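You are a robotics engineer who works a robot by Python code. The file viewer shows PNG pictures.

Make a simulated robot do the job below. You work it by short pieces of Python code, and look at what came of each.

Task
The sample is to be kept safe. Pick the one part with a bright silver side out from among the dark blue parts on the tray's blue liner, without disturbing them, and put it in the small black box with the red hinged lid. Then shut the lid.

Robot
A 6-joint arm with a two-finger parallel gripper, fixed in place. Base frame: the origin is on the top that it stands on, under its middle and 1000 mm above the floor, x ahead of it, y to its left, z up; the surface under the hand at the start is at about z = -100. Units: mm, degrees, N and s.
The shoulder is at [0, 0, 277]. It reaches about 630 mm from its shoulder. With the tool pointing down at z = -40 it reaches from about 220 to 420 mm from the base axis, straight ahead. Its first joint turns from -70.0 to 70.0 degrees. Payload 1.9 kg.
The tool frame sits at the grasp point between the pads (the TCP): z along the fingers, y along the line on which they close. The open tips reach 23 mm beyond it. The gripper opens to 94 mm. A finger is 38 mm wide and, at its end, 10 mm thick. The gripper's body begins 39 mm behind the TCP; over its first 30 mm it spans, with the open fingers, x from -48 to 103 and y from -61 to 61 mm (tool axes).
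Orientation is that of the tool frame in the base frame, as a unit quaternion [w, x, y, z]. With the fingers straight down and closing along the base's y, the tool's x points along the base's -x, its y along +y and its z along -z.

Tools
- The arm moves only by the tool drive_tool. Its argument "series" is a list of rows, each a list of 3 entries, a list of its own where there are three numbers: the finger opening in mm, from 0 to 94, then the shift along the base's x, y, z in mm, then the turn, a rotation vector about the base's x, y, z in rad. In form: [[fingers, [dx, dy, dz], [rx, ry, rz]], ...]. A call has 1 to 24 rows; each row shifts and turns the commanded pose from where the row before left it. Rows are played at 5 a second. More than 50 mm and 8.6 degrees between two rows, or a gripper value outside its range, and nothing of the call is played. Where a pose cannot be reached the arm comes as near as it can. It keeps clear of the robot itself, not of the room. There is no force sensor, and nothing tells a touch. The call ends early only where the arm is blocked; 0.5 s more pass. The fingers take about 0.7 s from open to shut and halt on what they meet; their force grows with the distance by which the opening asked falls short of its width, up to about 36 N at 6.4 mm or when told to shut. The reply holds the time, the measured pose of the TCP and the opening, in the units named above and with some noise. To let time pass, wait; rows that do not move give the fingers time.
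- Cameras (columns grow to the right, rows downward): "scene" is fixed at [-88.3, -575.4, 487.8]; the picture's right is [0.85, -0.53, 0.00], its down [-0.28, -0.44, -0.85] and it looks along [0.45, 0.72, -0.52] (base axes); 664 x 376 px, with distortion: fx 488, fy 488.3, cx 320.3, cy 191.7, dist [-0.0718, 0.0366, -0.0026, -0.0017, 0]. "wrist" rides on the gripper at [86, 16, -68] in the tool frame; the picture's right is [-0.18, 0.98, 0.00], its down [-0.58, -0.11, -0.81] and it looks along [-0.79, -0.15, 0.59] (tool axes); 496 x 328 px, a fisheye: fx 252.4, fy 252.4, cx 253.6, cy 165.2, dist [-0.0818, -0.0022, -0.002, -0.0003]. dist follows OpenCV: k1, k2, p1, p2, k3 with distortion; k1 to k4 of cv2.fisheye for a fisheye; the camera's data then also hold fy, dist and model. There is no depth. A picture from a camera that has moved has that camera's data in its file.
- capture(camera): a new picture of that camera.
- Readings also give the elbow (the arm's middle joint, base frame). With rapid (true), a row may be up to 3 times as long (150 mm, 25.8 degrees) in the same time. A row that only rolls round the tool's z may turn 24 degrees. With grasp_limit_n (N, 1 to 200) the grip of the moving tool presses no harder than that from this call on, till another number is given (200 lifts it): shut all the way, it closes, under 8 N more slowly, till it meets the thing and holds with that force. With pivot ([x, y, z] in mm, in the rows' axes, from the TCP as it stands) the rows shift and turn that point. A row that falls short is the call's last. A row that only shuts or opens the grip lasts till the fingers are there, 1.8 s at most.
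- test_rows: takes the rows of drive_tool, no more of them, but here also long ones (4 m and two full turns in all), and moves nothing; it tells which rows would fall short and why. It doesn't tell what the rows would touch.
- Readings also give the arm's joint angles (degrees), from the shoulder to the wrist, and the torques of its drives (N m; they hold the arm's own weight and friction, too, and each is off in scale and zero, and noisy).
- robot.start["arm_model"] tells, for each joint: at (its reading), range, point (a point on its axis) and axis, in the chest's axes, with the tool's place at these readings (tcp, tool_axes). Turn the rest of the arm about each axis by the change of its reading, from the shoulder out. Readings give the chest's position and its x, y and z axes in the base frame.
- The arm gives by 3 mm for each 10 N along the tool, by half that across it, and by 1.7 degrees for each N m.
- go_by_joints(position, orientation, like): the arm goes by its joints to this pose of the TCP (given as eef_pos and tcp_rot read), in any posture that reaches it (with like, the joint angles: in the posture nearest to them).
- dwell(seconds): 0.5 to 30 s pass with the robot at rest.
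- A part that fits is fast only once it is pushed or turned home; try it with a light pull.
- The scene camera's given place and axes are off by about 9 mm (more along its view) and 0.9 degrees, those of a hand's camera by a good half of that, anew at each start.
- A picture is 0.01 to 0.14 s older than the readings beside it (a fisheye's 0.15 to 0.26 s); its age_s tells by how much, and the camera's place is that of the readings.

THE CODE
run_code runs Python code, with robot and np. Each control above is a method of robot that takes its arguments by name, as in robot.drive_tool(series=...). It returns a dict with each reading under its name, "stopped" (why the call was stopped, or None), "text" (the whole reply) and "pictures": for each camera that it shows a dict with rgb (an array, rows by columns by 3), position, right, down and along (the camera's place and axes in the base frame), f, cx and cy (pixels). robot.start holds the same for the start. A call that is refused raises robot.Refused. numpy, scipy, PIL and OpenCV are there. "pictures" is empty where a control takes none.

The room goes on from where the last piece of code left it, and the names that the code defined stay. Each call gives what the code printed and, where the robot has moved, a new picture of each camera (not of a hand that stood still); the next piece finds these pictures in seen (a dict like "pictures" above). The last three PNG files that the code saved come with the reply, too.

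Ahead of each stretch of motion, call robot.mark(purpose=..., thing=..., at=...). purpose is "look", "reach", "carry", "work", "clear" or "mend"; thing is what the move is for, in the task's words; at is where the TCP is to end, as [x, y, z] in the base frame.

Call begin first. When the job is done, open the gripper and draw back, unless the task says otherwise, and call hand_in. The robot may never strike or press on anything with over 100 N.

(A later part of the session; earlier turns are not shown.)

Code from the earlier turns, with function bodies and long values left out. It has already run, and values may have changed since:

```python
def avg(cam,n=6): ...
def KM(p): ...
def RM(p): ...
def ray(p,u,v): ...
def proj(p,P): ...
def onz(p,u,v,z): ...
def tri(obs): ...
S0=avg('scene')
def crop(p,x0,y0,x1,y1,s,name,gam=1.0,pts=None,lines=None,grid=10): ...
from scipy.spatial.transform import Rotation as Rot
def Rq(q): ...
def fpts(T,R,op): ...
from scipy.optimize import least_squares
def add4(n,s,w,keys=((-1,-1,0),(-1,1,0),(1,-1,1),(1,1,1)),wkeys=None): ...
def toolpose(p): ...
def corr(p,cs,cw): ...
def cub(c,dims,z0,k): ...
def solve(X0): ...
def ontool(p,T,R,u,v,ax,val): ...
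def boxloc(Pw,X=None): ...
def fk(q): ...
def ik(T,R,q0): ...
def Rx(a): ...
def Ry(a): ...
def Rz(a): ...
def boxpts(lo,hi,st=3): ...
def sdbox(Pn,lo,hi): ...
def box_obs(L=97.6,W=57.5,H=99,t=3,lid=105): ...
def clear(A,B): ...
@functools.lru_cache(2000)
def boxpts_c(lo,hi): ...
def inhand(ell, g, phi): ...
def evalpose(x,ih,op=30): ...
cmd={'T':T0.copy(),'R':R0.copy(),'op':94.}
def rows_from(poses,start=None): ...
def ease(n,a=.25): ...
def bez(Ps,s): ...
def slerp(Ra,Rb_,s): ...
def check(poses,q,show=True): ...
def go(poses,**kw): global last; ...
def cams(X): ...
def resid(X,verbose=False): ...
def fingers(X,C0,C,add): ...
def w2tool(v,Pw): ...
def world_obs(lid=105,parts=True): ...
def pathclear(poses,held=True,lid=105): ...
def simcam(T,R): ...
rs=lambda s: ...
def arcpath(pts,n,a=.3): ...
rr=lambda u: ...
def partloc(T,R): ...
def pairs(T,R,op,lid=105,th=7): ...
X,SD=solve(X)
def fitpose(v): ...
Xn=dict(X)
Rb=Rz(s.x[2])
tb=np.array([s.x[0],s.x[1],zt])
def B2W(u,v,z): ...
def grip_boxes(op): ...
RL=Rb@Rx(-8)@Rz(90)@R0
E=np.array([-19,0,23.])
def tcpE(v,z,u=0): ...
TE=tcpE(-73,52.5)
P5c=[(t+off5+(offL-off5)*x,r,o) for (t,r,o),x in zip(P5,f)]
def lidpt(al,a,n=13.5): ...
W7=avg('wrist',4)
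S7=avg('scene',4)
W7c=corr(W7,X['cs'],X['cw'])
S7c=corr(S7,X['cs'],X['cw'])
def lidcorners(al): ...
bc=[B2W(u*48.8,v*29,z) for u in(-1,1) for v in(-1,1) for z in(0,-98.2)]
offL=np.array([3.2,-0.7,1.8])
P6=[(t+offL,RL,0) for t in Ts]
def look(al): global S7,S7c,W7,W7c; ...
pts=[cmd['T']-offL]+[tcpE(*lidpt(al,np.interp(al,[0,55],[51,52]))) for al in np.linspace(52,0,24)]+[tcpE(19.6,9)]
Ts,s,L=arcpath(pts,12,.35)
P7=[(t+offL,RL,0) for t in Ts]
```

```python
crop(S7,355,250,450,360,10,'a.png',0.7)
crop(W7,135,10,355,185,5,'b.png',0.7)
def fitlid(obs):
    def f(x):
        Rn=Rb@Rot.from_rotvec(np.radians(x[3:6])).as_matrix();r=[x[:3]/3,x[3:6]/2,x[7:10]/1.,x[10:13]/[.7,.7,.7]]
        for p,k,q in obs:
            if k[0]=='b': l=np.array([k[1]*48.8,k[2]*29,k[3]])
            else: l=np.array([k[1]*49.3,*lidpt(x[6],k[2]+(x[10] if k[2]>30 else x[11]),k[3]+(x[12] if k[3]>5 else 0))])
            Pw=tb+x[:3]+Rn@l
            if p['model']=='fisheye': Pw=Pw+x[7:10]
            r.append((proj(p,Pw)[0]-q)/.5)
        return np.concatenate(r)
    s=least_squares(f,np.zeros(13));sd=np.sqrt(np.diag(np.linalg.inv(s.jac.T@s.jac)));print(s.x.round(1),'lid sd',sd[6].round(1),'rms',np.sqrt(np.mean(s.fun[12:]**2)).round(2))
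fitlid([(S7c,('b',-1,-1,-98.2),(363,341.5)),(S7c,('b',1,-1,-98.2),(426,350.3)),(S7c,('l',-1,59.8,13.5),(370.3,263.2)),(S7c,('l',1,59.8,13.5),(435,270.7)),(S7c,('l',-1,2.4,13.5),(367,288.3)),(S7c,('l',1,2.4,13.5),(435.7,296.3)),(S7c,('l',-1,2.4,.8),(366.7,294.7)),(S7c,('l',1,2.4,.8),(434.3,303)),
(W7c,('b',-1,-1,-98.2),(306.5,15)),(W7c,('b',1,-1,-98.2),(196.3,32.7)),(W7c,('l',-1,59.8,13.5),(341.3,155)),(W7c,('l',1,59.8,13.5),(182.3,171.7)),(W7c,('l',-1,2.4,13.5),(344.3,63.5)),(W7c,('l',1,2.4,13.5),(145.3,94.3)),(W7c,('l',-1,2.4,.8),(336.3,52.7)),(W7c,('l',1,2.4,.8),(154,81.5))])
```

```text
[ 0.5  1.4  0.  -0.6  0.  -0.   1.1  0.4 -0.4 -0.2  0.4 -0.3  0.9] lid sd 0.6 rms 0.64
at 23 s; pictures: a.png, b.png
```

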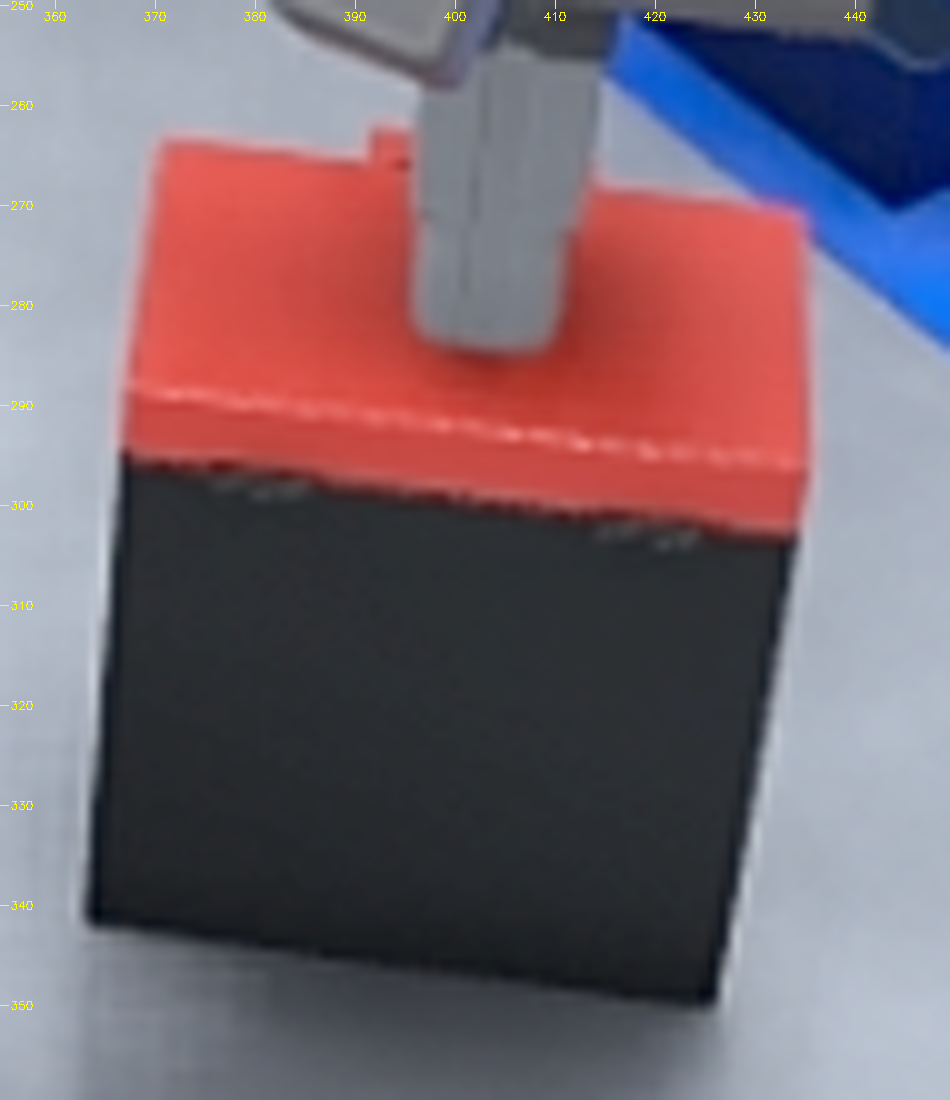

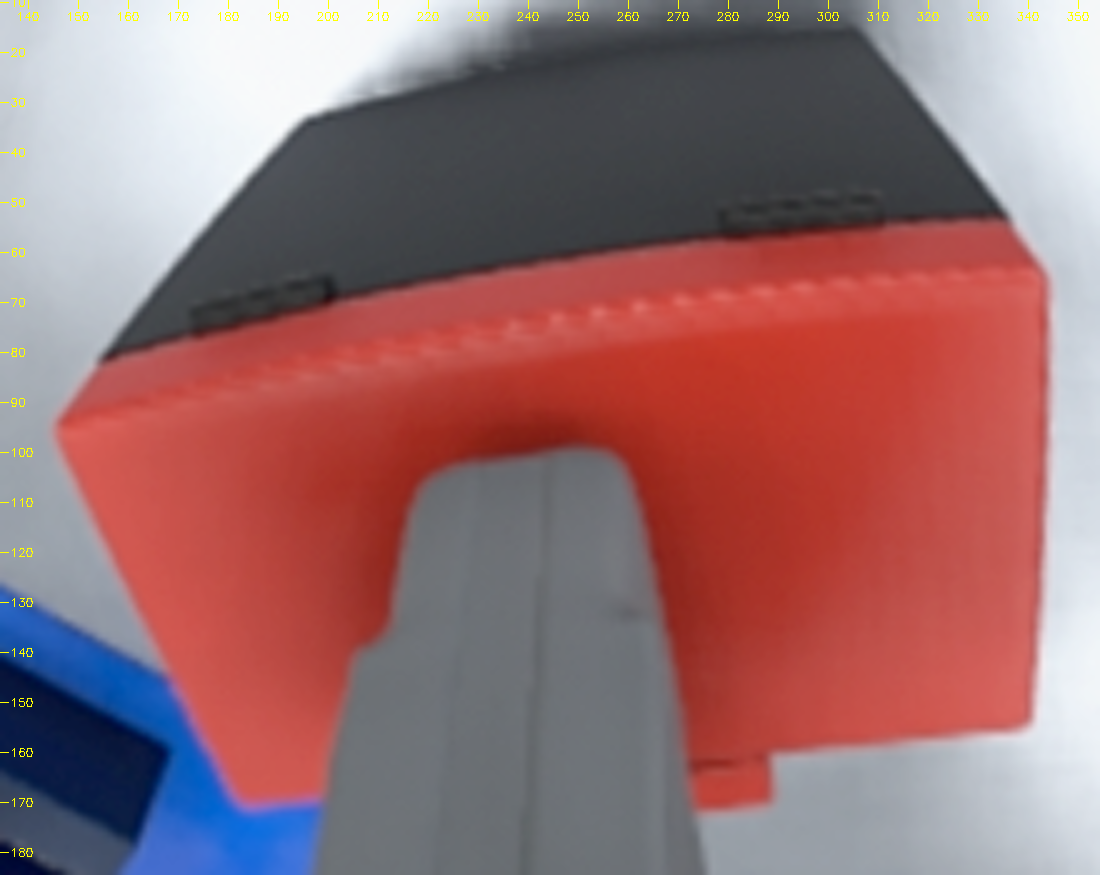

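```python
Wp,Sp=W7,S7
Tn=cmd['T']+Rb@np.array([0,-.4,-3.5])
r=go([((cmd['T']+Tn)/2,RL,0),(Tn,RL,0)])
look(0)
def shift(a,b,x,y,h=9):
    A=a['rgb'][y-h:y+h,x-h:x+h].astype(np.float32);B=b['rgb'][y-h:y+h,x-h:x+h].astype(np.float32)
    def f(d):
        M=np.float32([[1,0,d[0]],[0,1,d[1]]]);from scipy.ndimage import shift as sh
        Aw=sh(A,(d[1],d[0],0),order=3,mode='nearest');return (Aw*d[2]-B)[3:-3,3:-3].ravel()
    return least_squares(f,[0.01,0.01,1.],diff_step=None,x_scale=1,method='lm',jac=lambda d:np.stack([(f(d+e*.05)-f(d-e*.05))/.1 for e in np.eye(3)],1)).x[:2].round(2)
for n,q in dict(front_near=(371,264),front_far=(435,271),back_near=(367,292),bottom=(364,341),bottom2=(426,350)).items(): print(n,shift(Sp,S7,*q))
for n,q in dict(front_near=(341,155),front_far=(182,171),back_near=(343,62),back_far=(146,93),bottom=(306,15)).items(): print('w',n,shift(Wp,W7,*q))
```

```text
time_s: 23.7
eef_pos: [309.7, -163.2, 39.2]
tcp_rot: [-0.06, -0.404, 0.912, -0.027]
opening: 0.2
joint angles: [24.3, 63.1, 0.0, 88.9, -23.4, 36.1, -69.0]
joint torques: [-0.51, -1.56, -0.08, -0.14, 0.21, -1.11, 0.09]
elbow: [217.5, -97.4, 370.7]
joints allow a turn about the tool's z of: [240.0, -100.0]
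chest position: [0.1, 0.7, 276.0]
chest axes: [[1.0, 0.0, 0.0002], [0.0, 1.0, -0.0001], [-0.0002, 0.0001, 1.0]]
cmd [ 312.3 -163.2   32.9] rot err [ 0.31 -0.34  0.02]
[ 0.7 19.  13.5]
front_near [0.1  0.23]
front_far [0.13 0.2 ]
back_near [0.11 0.42]
bottom [0.09 0.17]
bottom2 [0.06 0.19]
w front_near [0.01 0.12]
w front_far [-0.    0.16]
w back_near [0.11 0.15]
w back_far [ 0.02 -0.03]
w bottom [0.08 0.1 ]
at 24 s; pictures: scene, wrist, a.png, b.png
```

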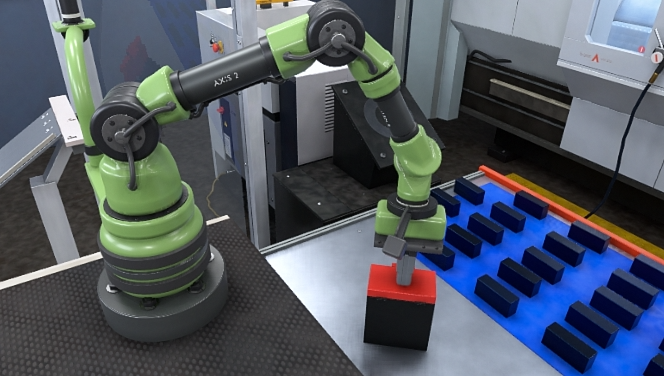

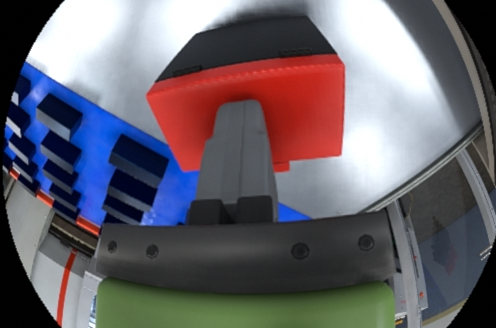

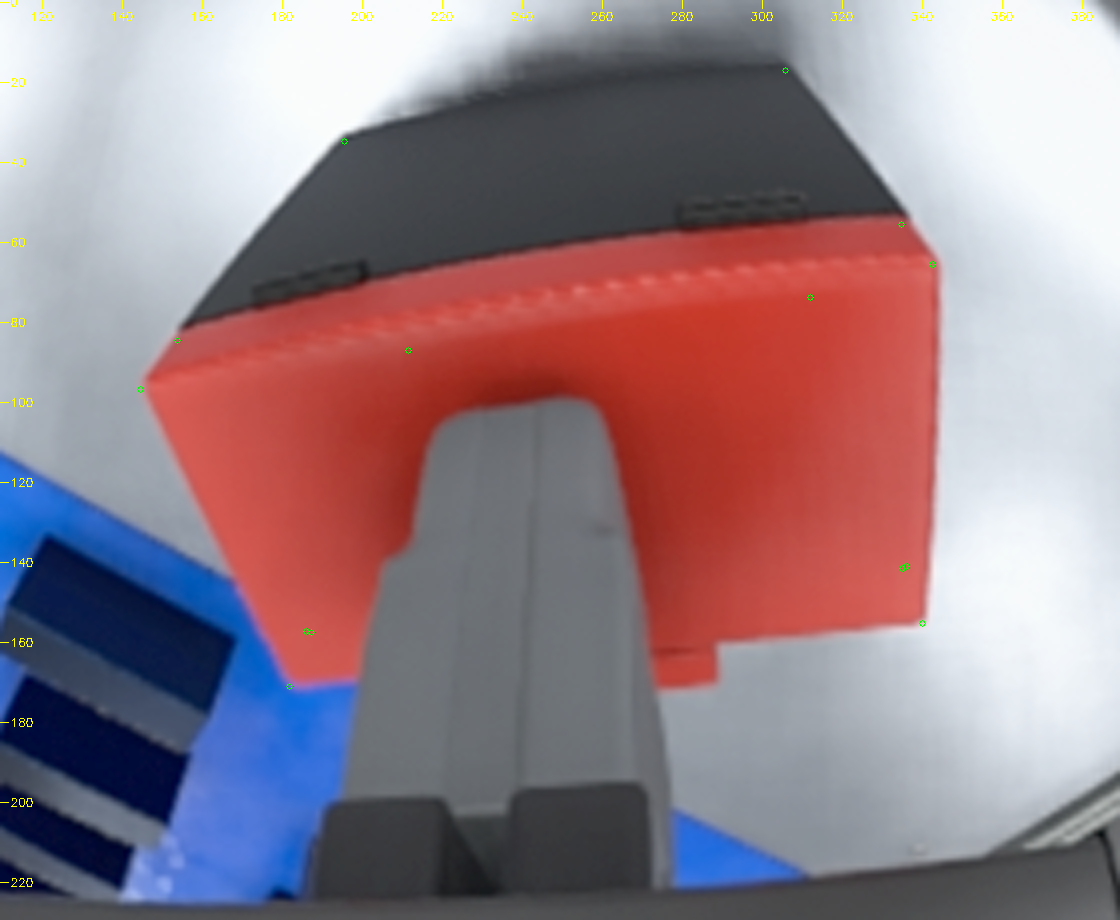

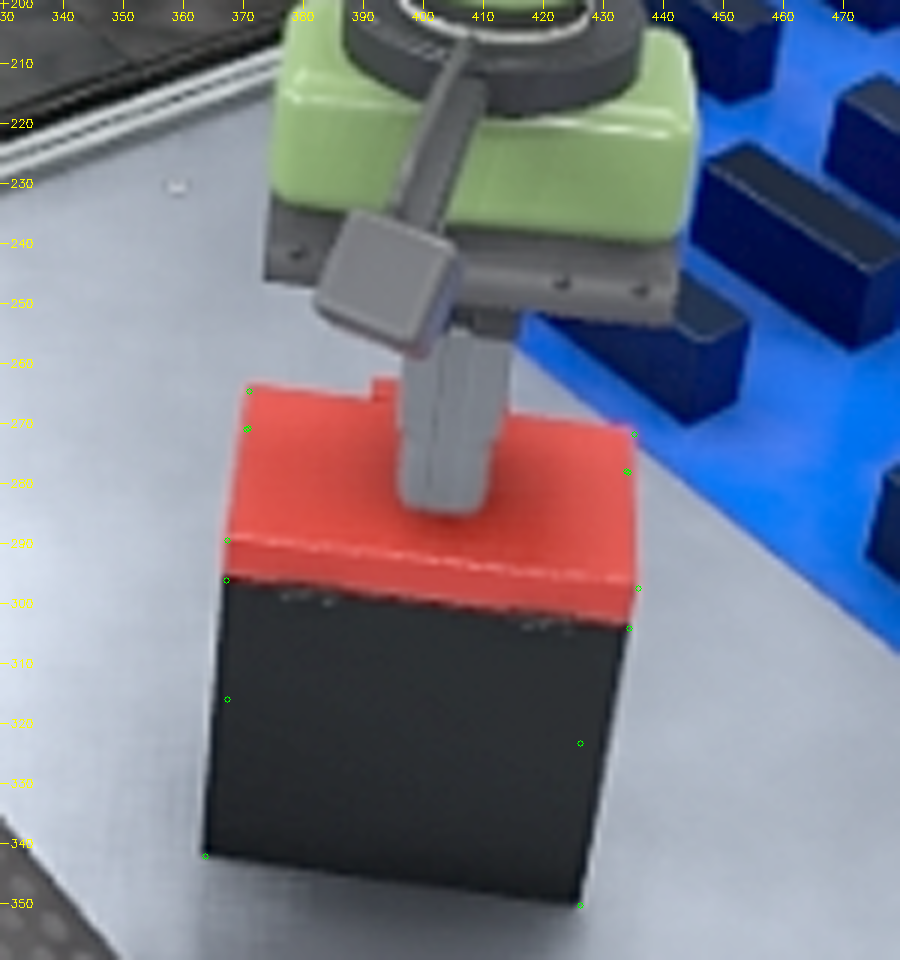

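```python
Wp,Sp=W7,S7
Ta=cmd['T'].copy();Te=B2W(-80,45,150)
pts=[bez([Ta,Ta+[0,0,70],Te],s) for s in np.linspace(0,1,60)]
Ts,s,L=arcpath(pts,10,.35)
P8=[(t,RL,float(np.interp(t[2],[55,135],[0,94]))) for t in Ts]
t=robot.test_rows(series=rows_from(P8))['text'];print(t)
robot.mark(purpose='clear',thing='red hinged lid',at=[float(v) for v in Te.round(0)])
r=go(P8)
W8=avg('wrist');S8=avg('scene')
for n,q in dict(front_near=(371,264),front_far=(435,271),back_near=(367,292),bottom=(364,341),bottom2=(426,350)).items(): print(n,shift(Sp,S8,*q))
for n,q in {'10':(428,226),'01':(444,269),'11':(471,257),'20':(451,216),'02':(506,316)}.items(): print(n,shift(S0,S8,*q))
W8c=corr(W8,X['cs'],X['cw']);pp=proj(W8c,lidcorners(0)+bc);print(pp.min(0),pp.max(0))
x0,y0=np.maximum(pp.min(0)-20,0).astype(int);x1,y1=(pp.max(0)+20).astype(int)
crop(W8,x0,y0,x1,y1,7,'a.png',0.6)
crop(S8,345,180,525,360,6,'b.png',0.7)
```

```text
every row is in reach
time_s: 26.2
eef_pos: [275.9, -78.4, 148.2]
tcp_rot: [-0.064, -0.404, 0.912, -0.027]
opening: 94.0
joint angles: [11.8, 35.8, 0.0, 111.9, -22.5, 43.1, -61.3]
joint torques: [-0.61, -9.74, -0.17, -0.99, 0.03, 0.18, 0.01]
elbow: [169.1, -35.1, 469.1]
joints allow a turn about the tool's z of: [230.0, -110.0]
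chest position: [0.1, 0.7, 276.0]
chest axes: [[1.0, 0.0, 0.0], [0.0, 1.0, 0.0], [0.0, 0.0, 1.0]]
cmd [277.7 -78.1 150.1] rot err [0.12 0.08 0.01]
front_near [-0.06  0.3 ]
front_far [0.08 0.1 ]
back_near [-0.07  0.4 ]
bottom [0.09 0.07]
bottom2 [0.04 0.06]
10 [ 0.09 -0.02]
01 [0.03 0.01]
11 [ 0.02 -0.01]
20 [ 0.04 -0.  ]
02 [0.   0.01]
[108.92071083 -15.47246551] [229.81209977  73.22920862]
at 26 s; pictures: scene, wrist, a.png, b.png
```

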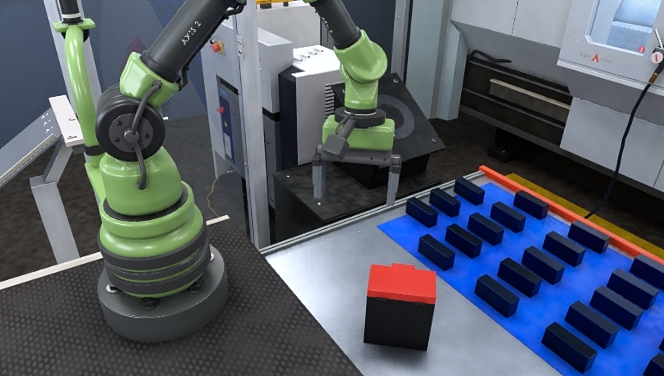

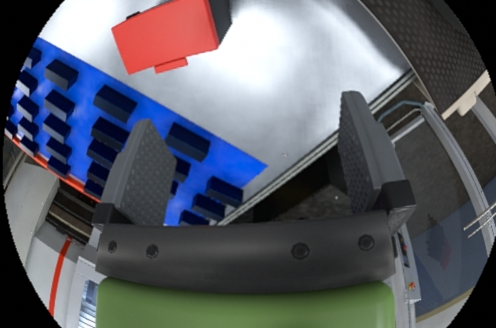

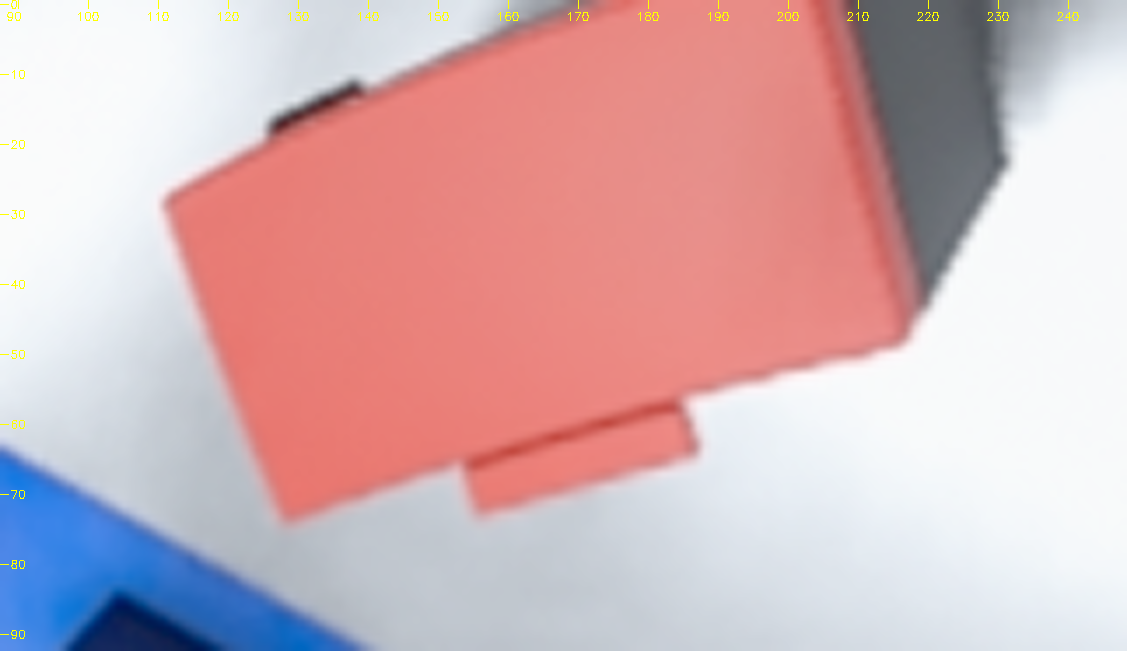

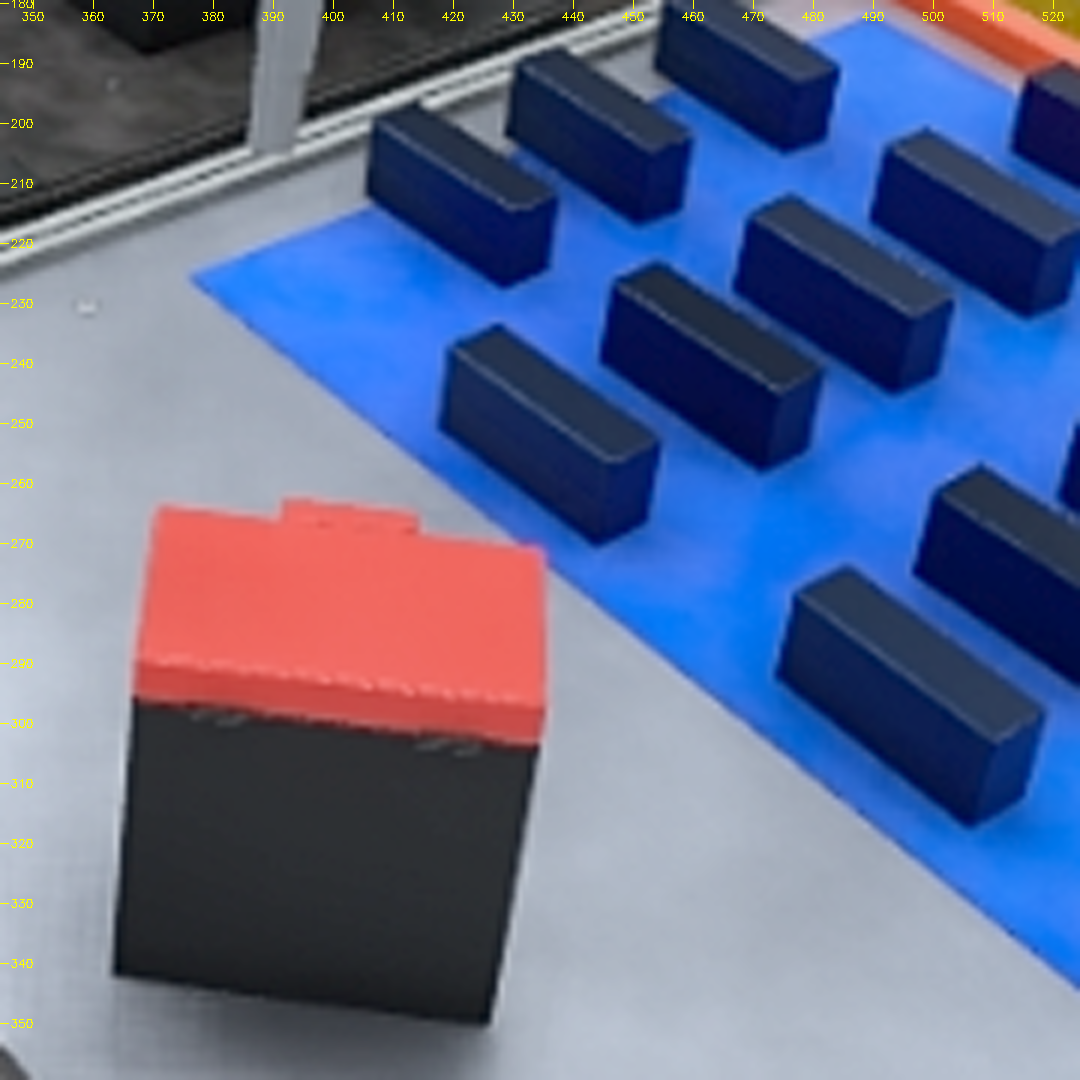

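Request:
hand_in()

```text
Handed in.
```

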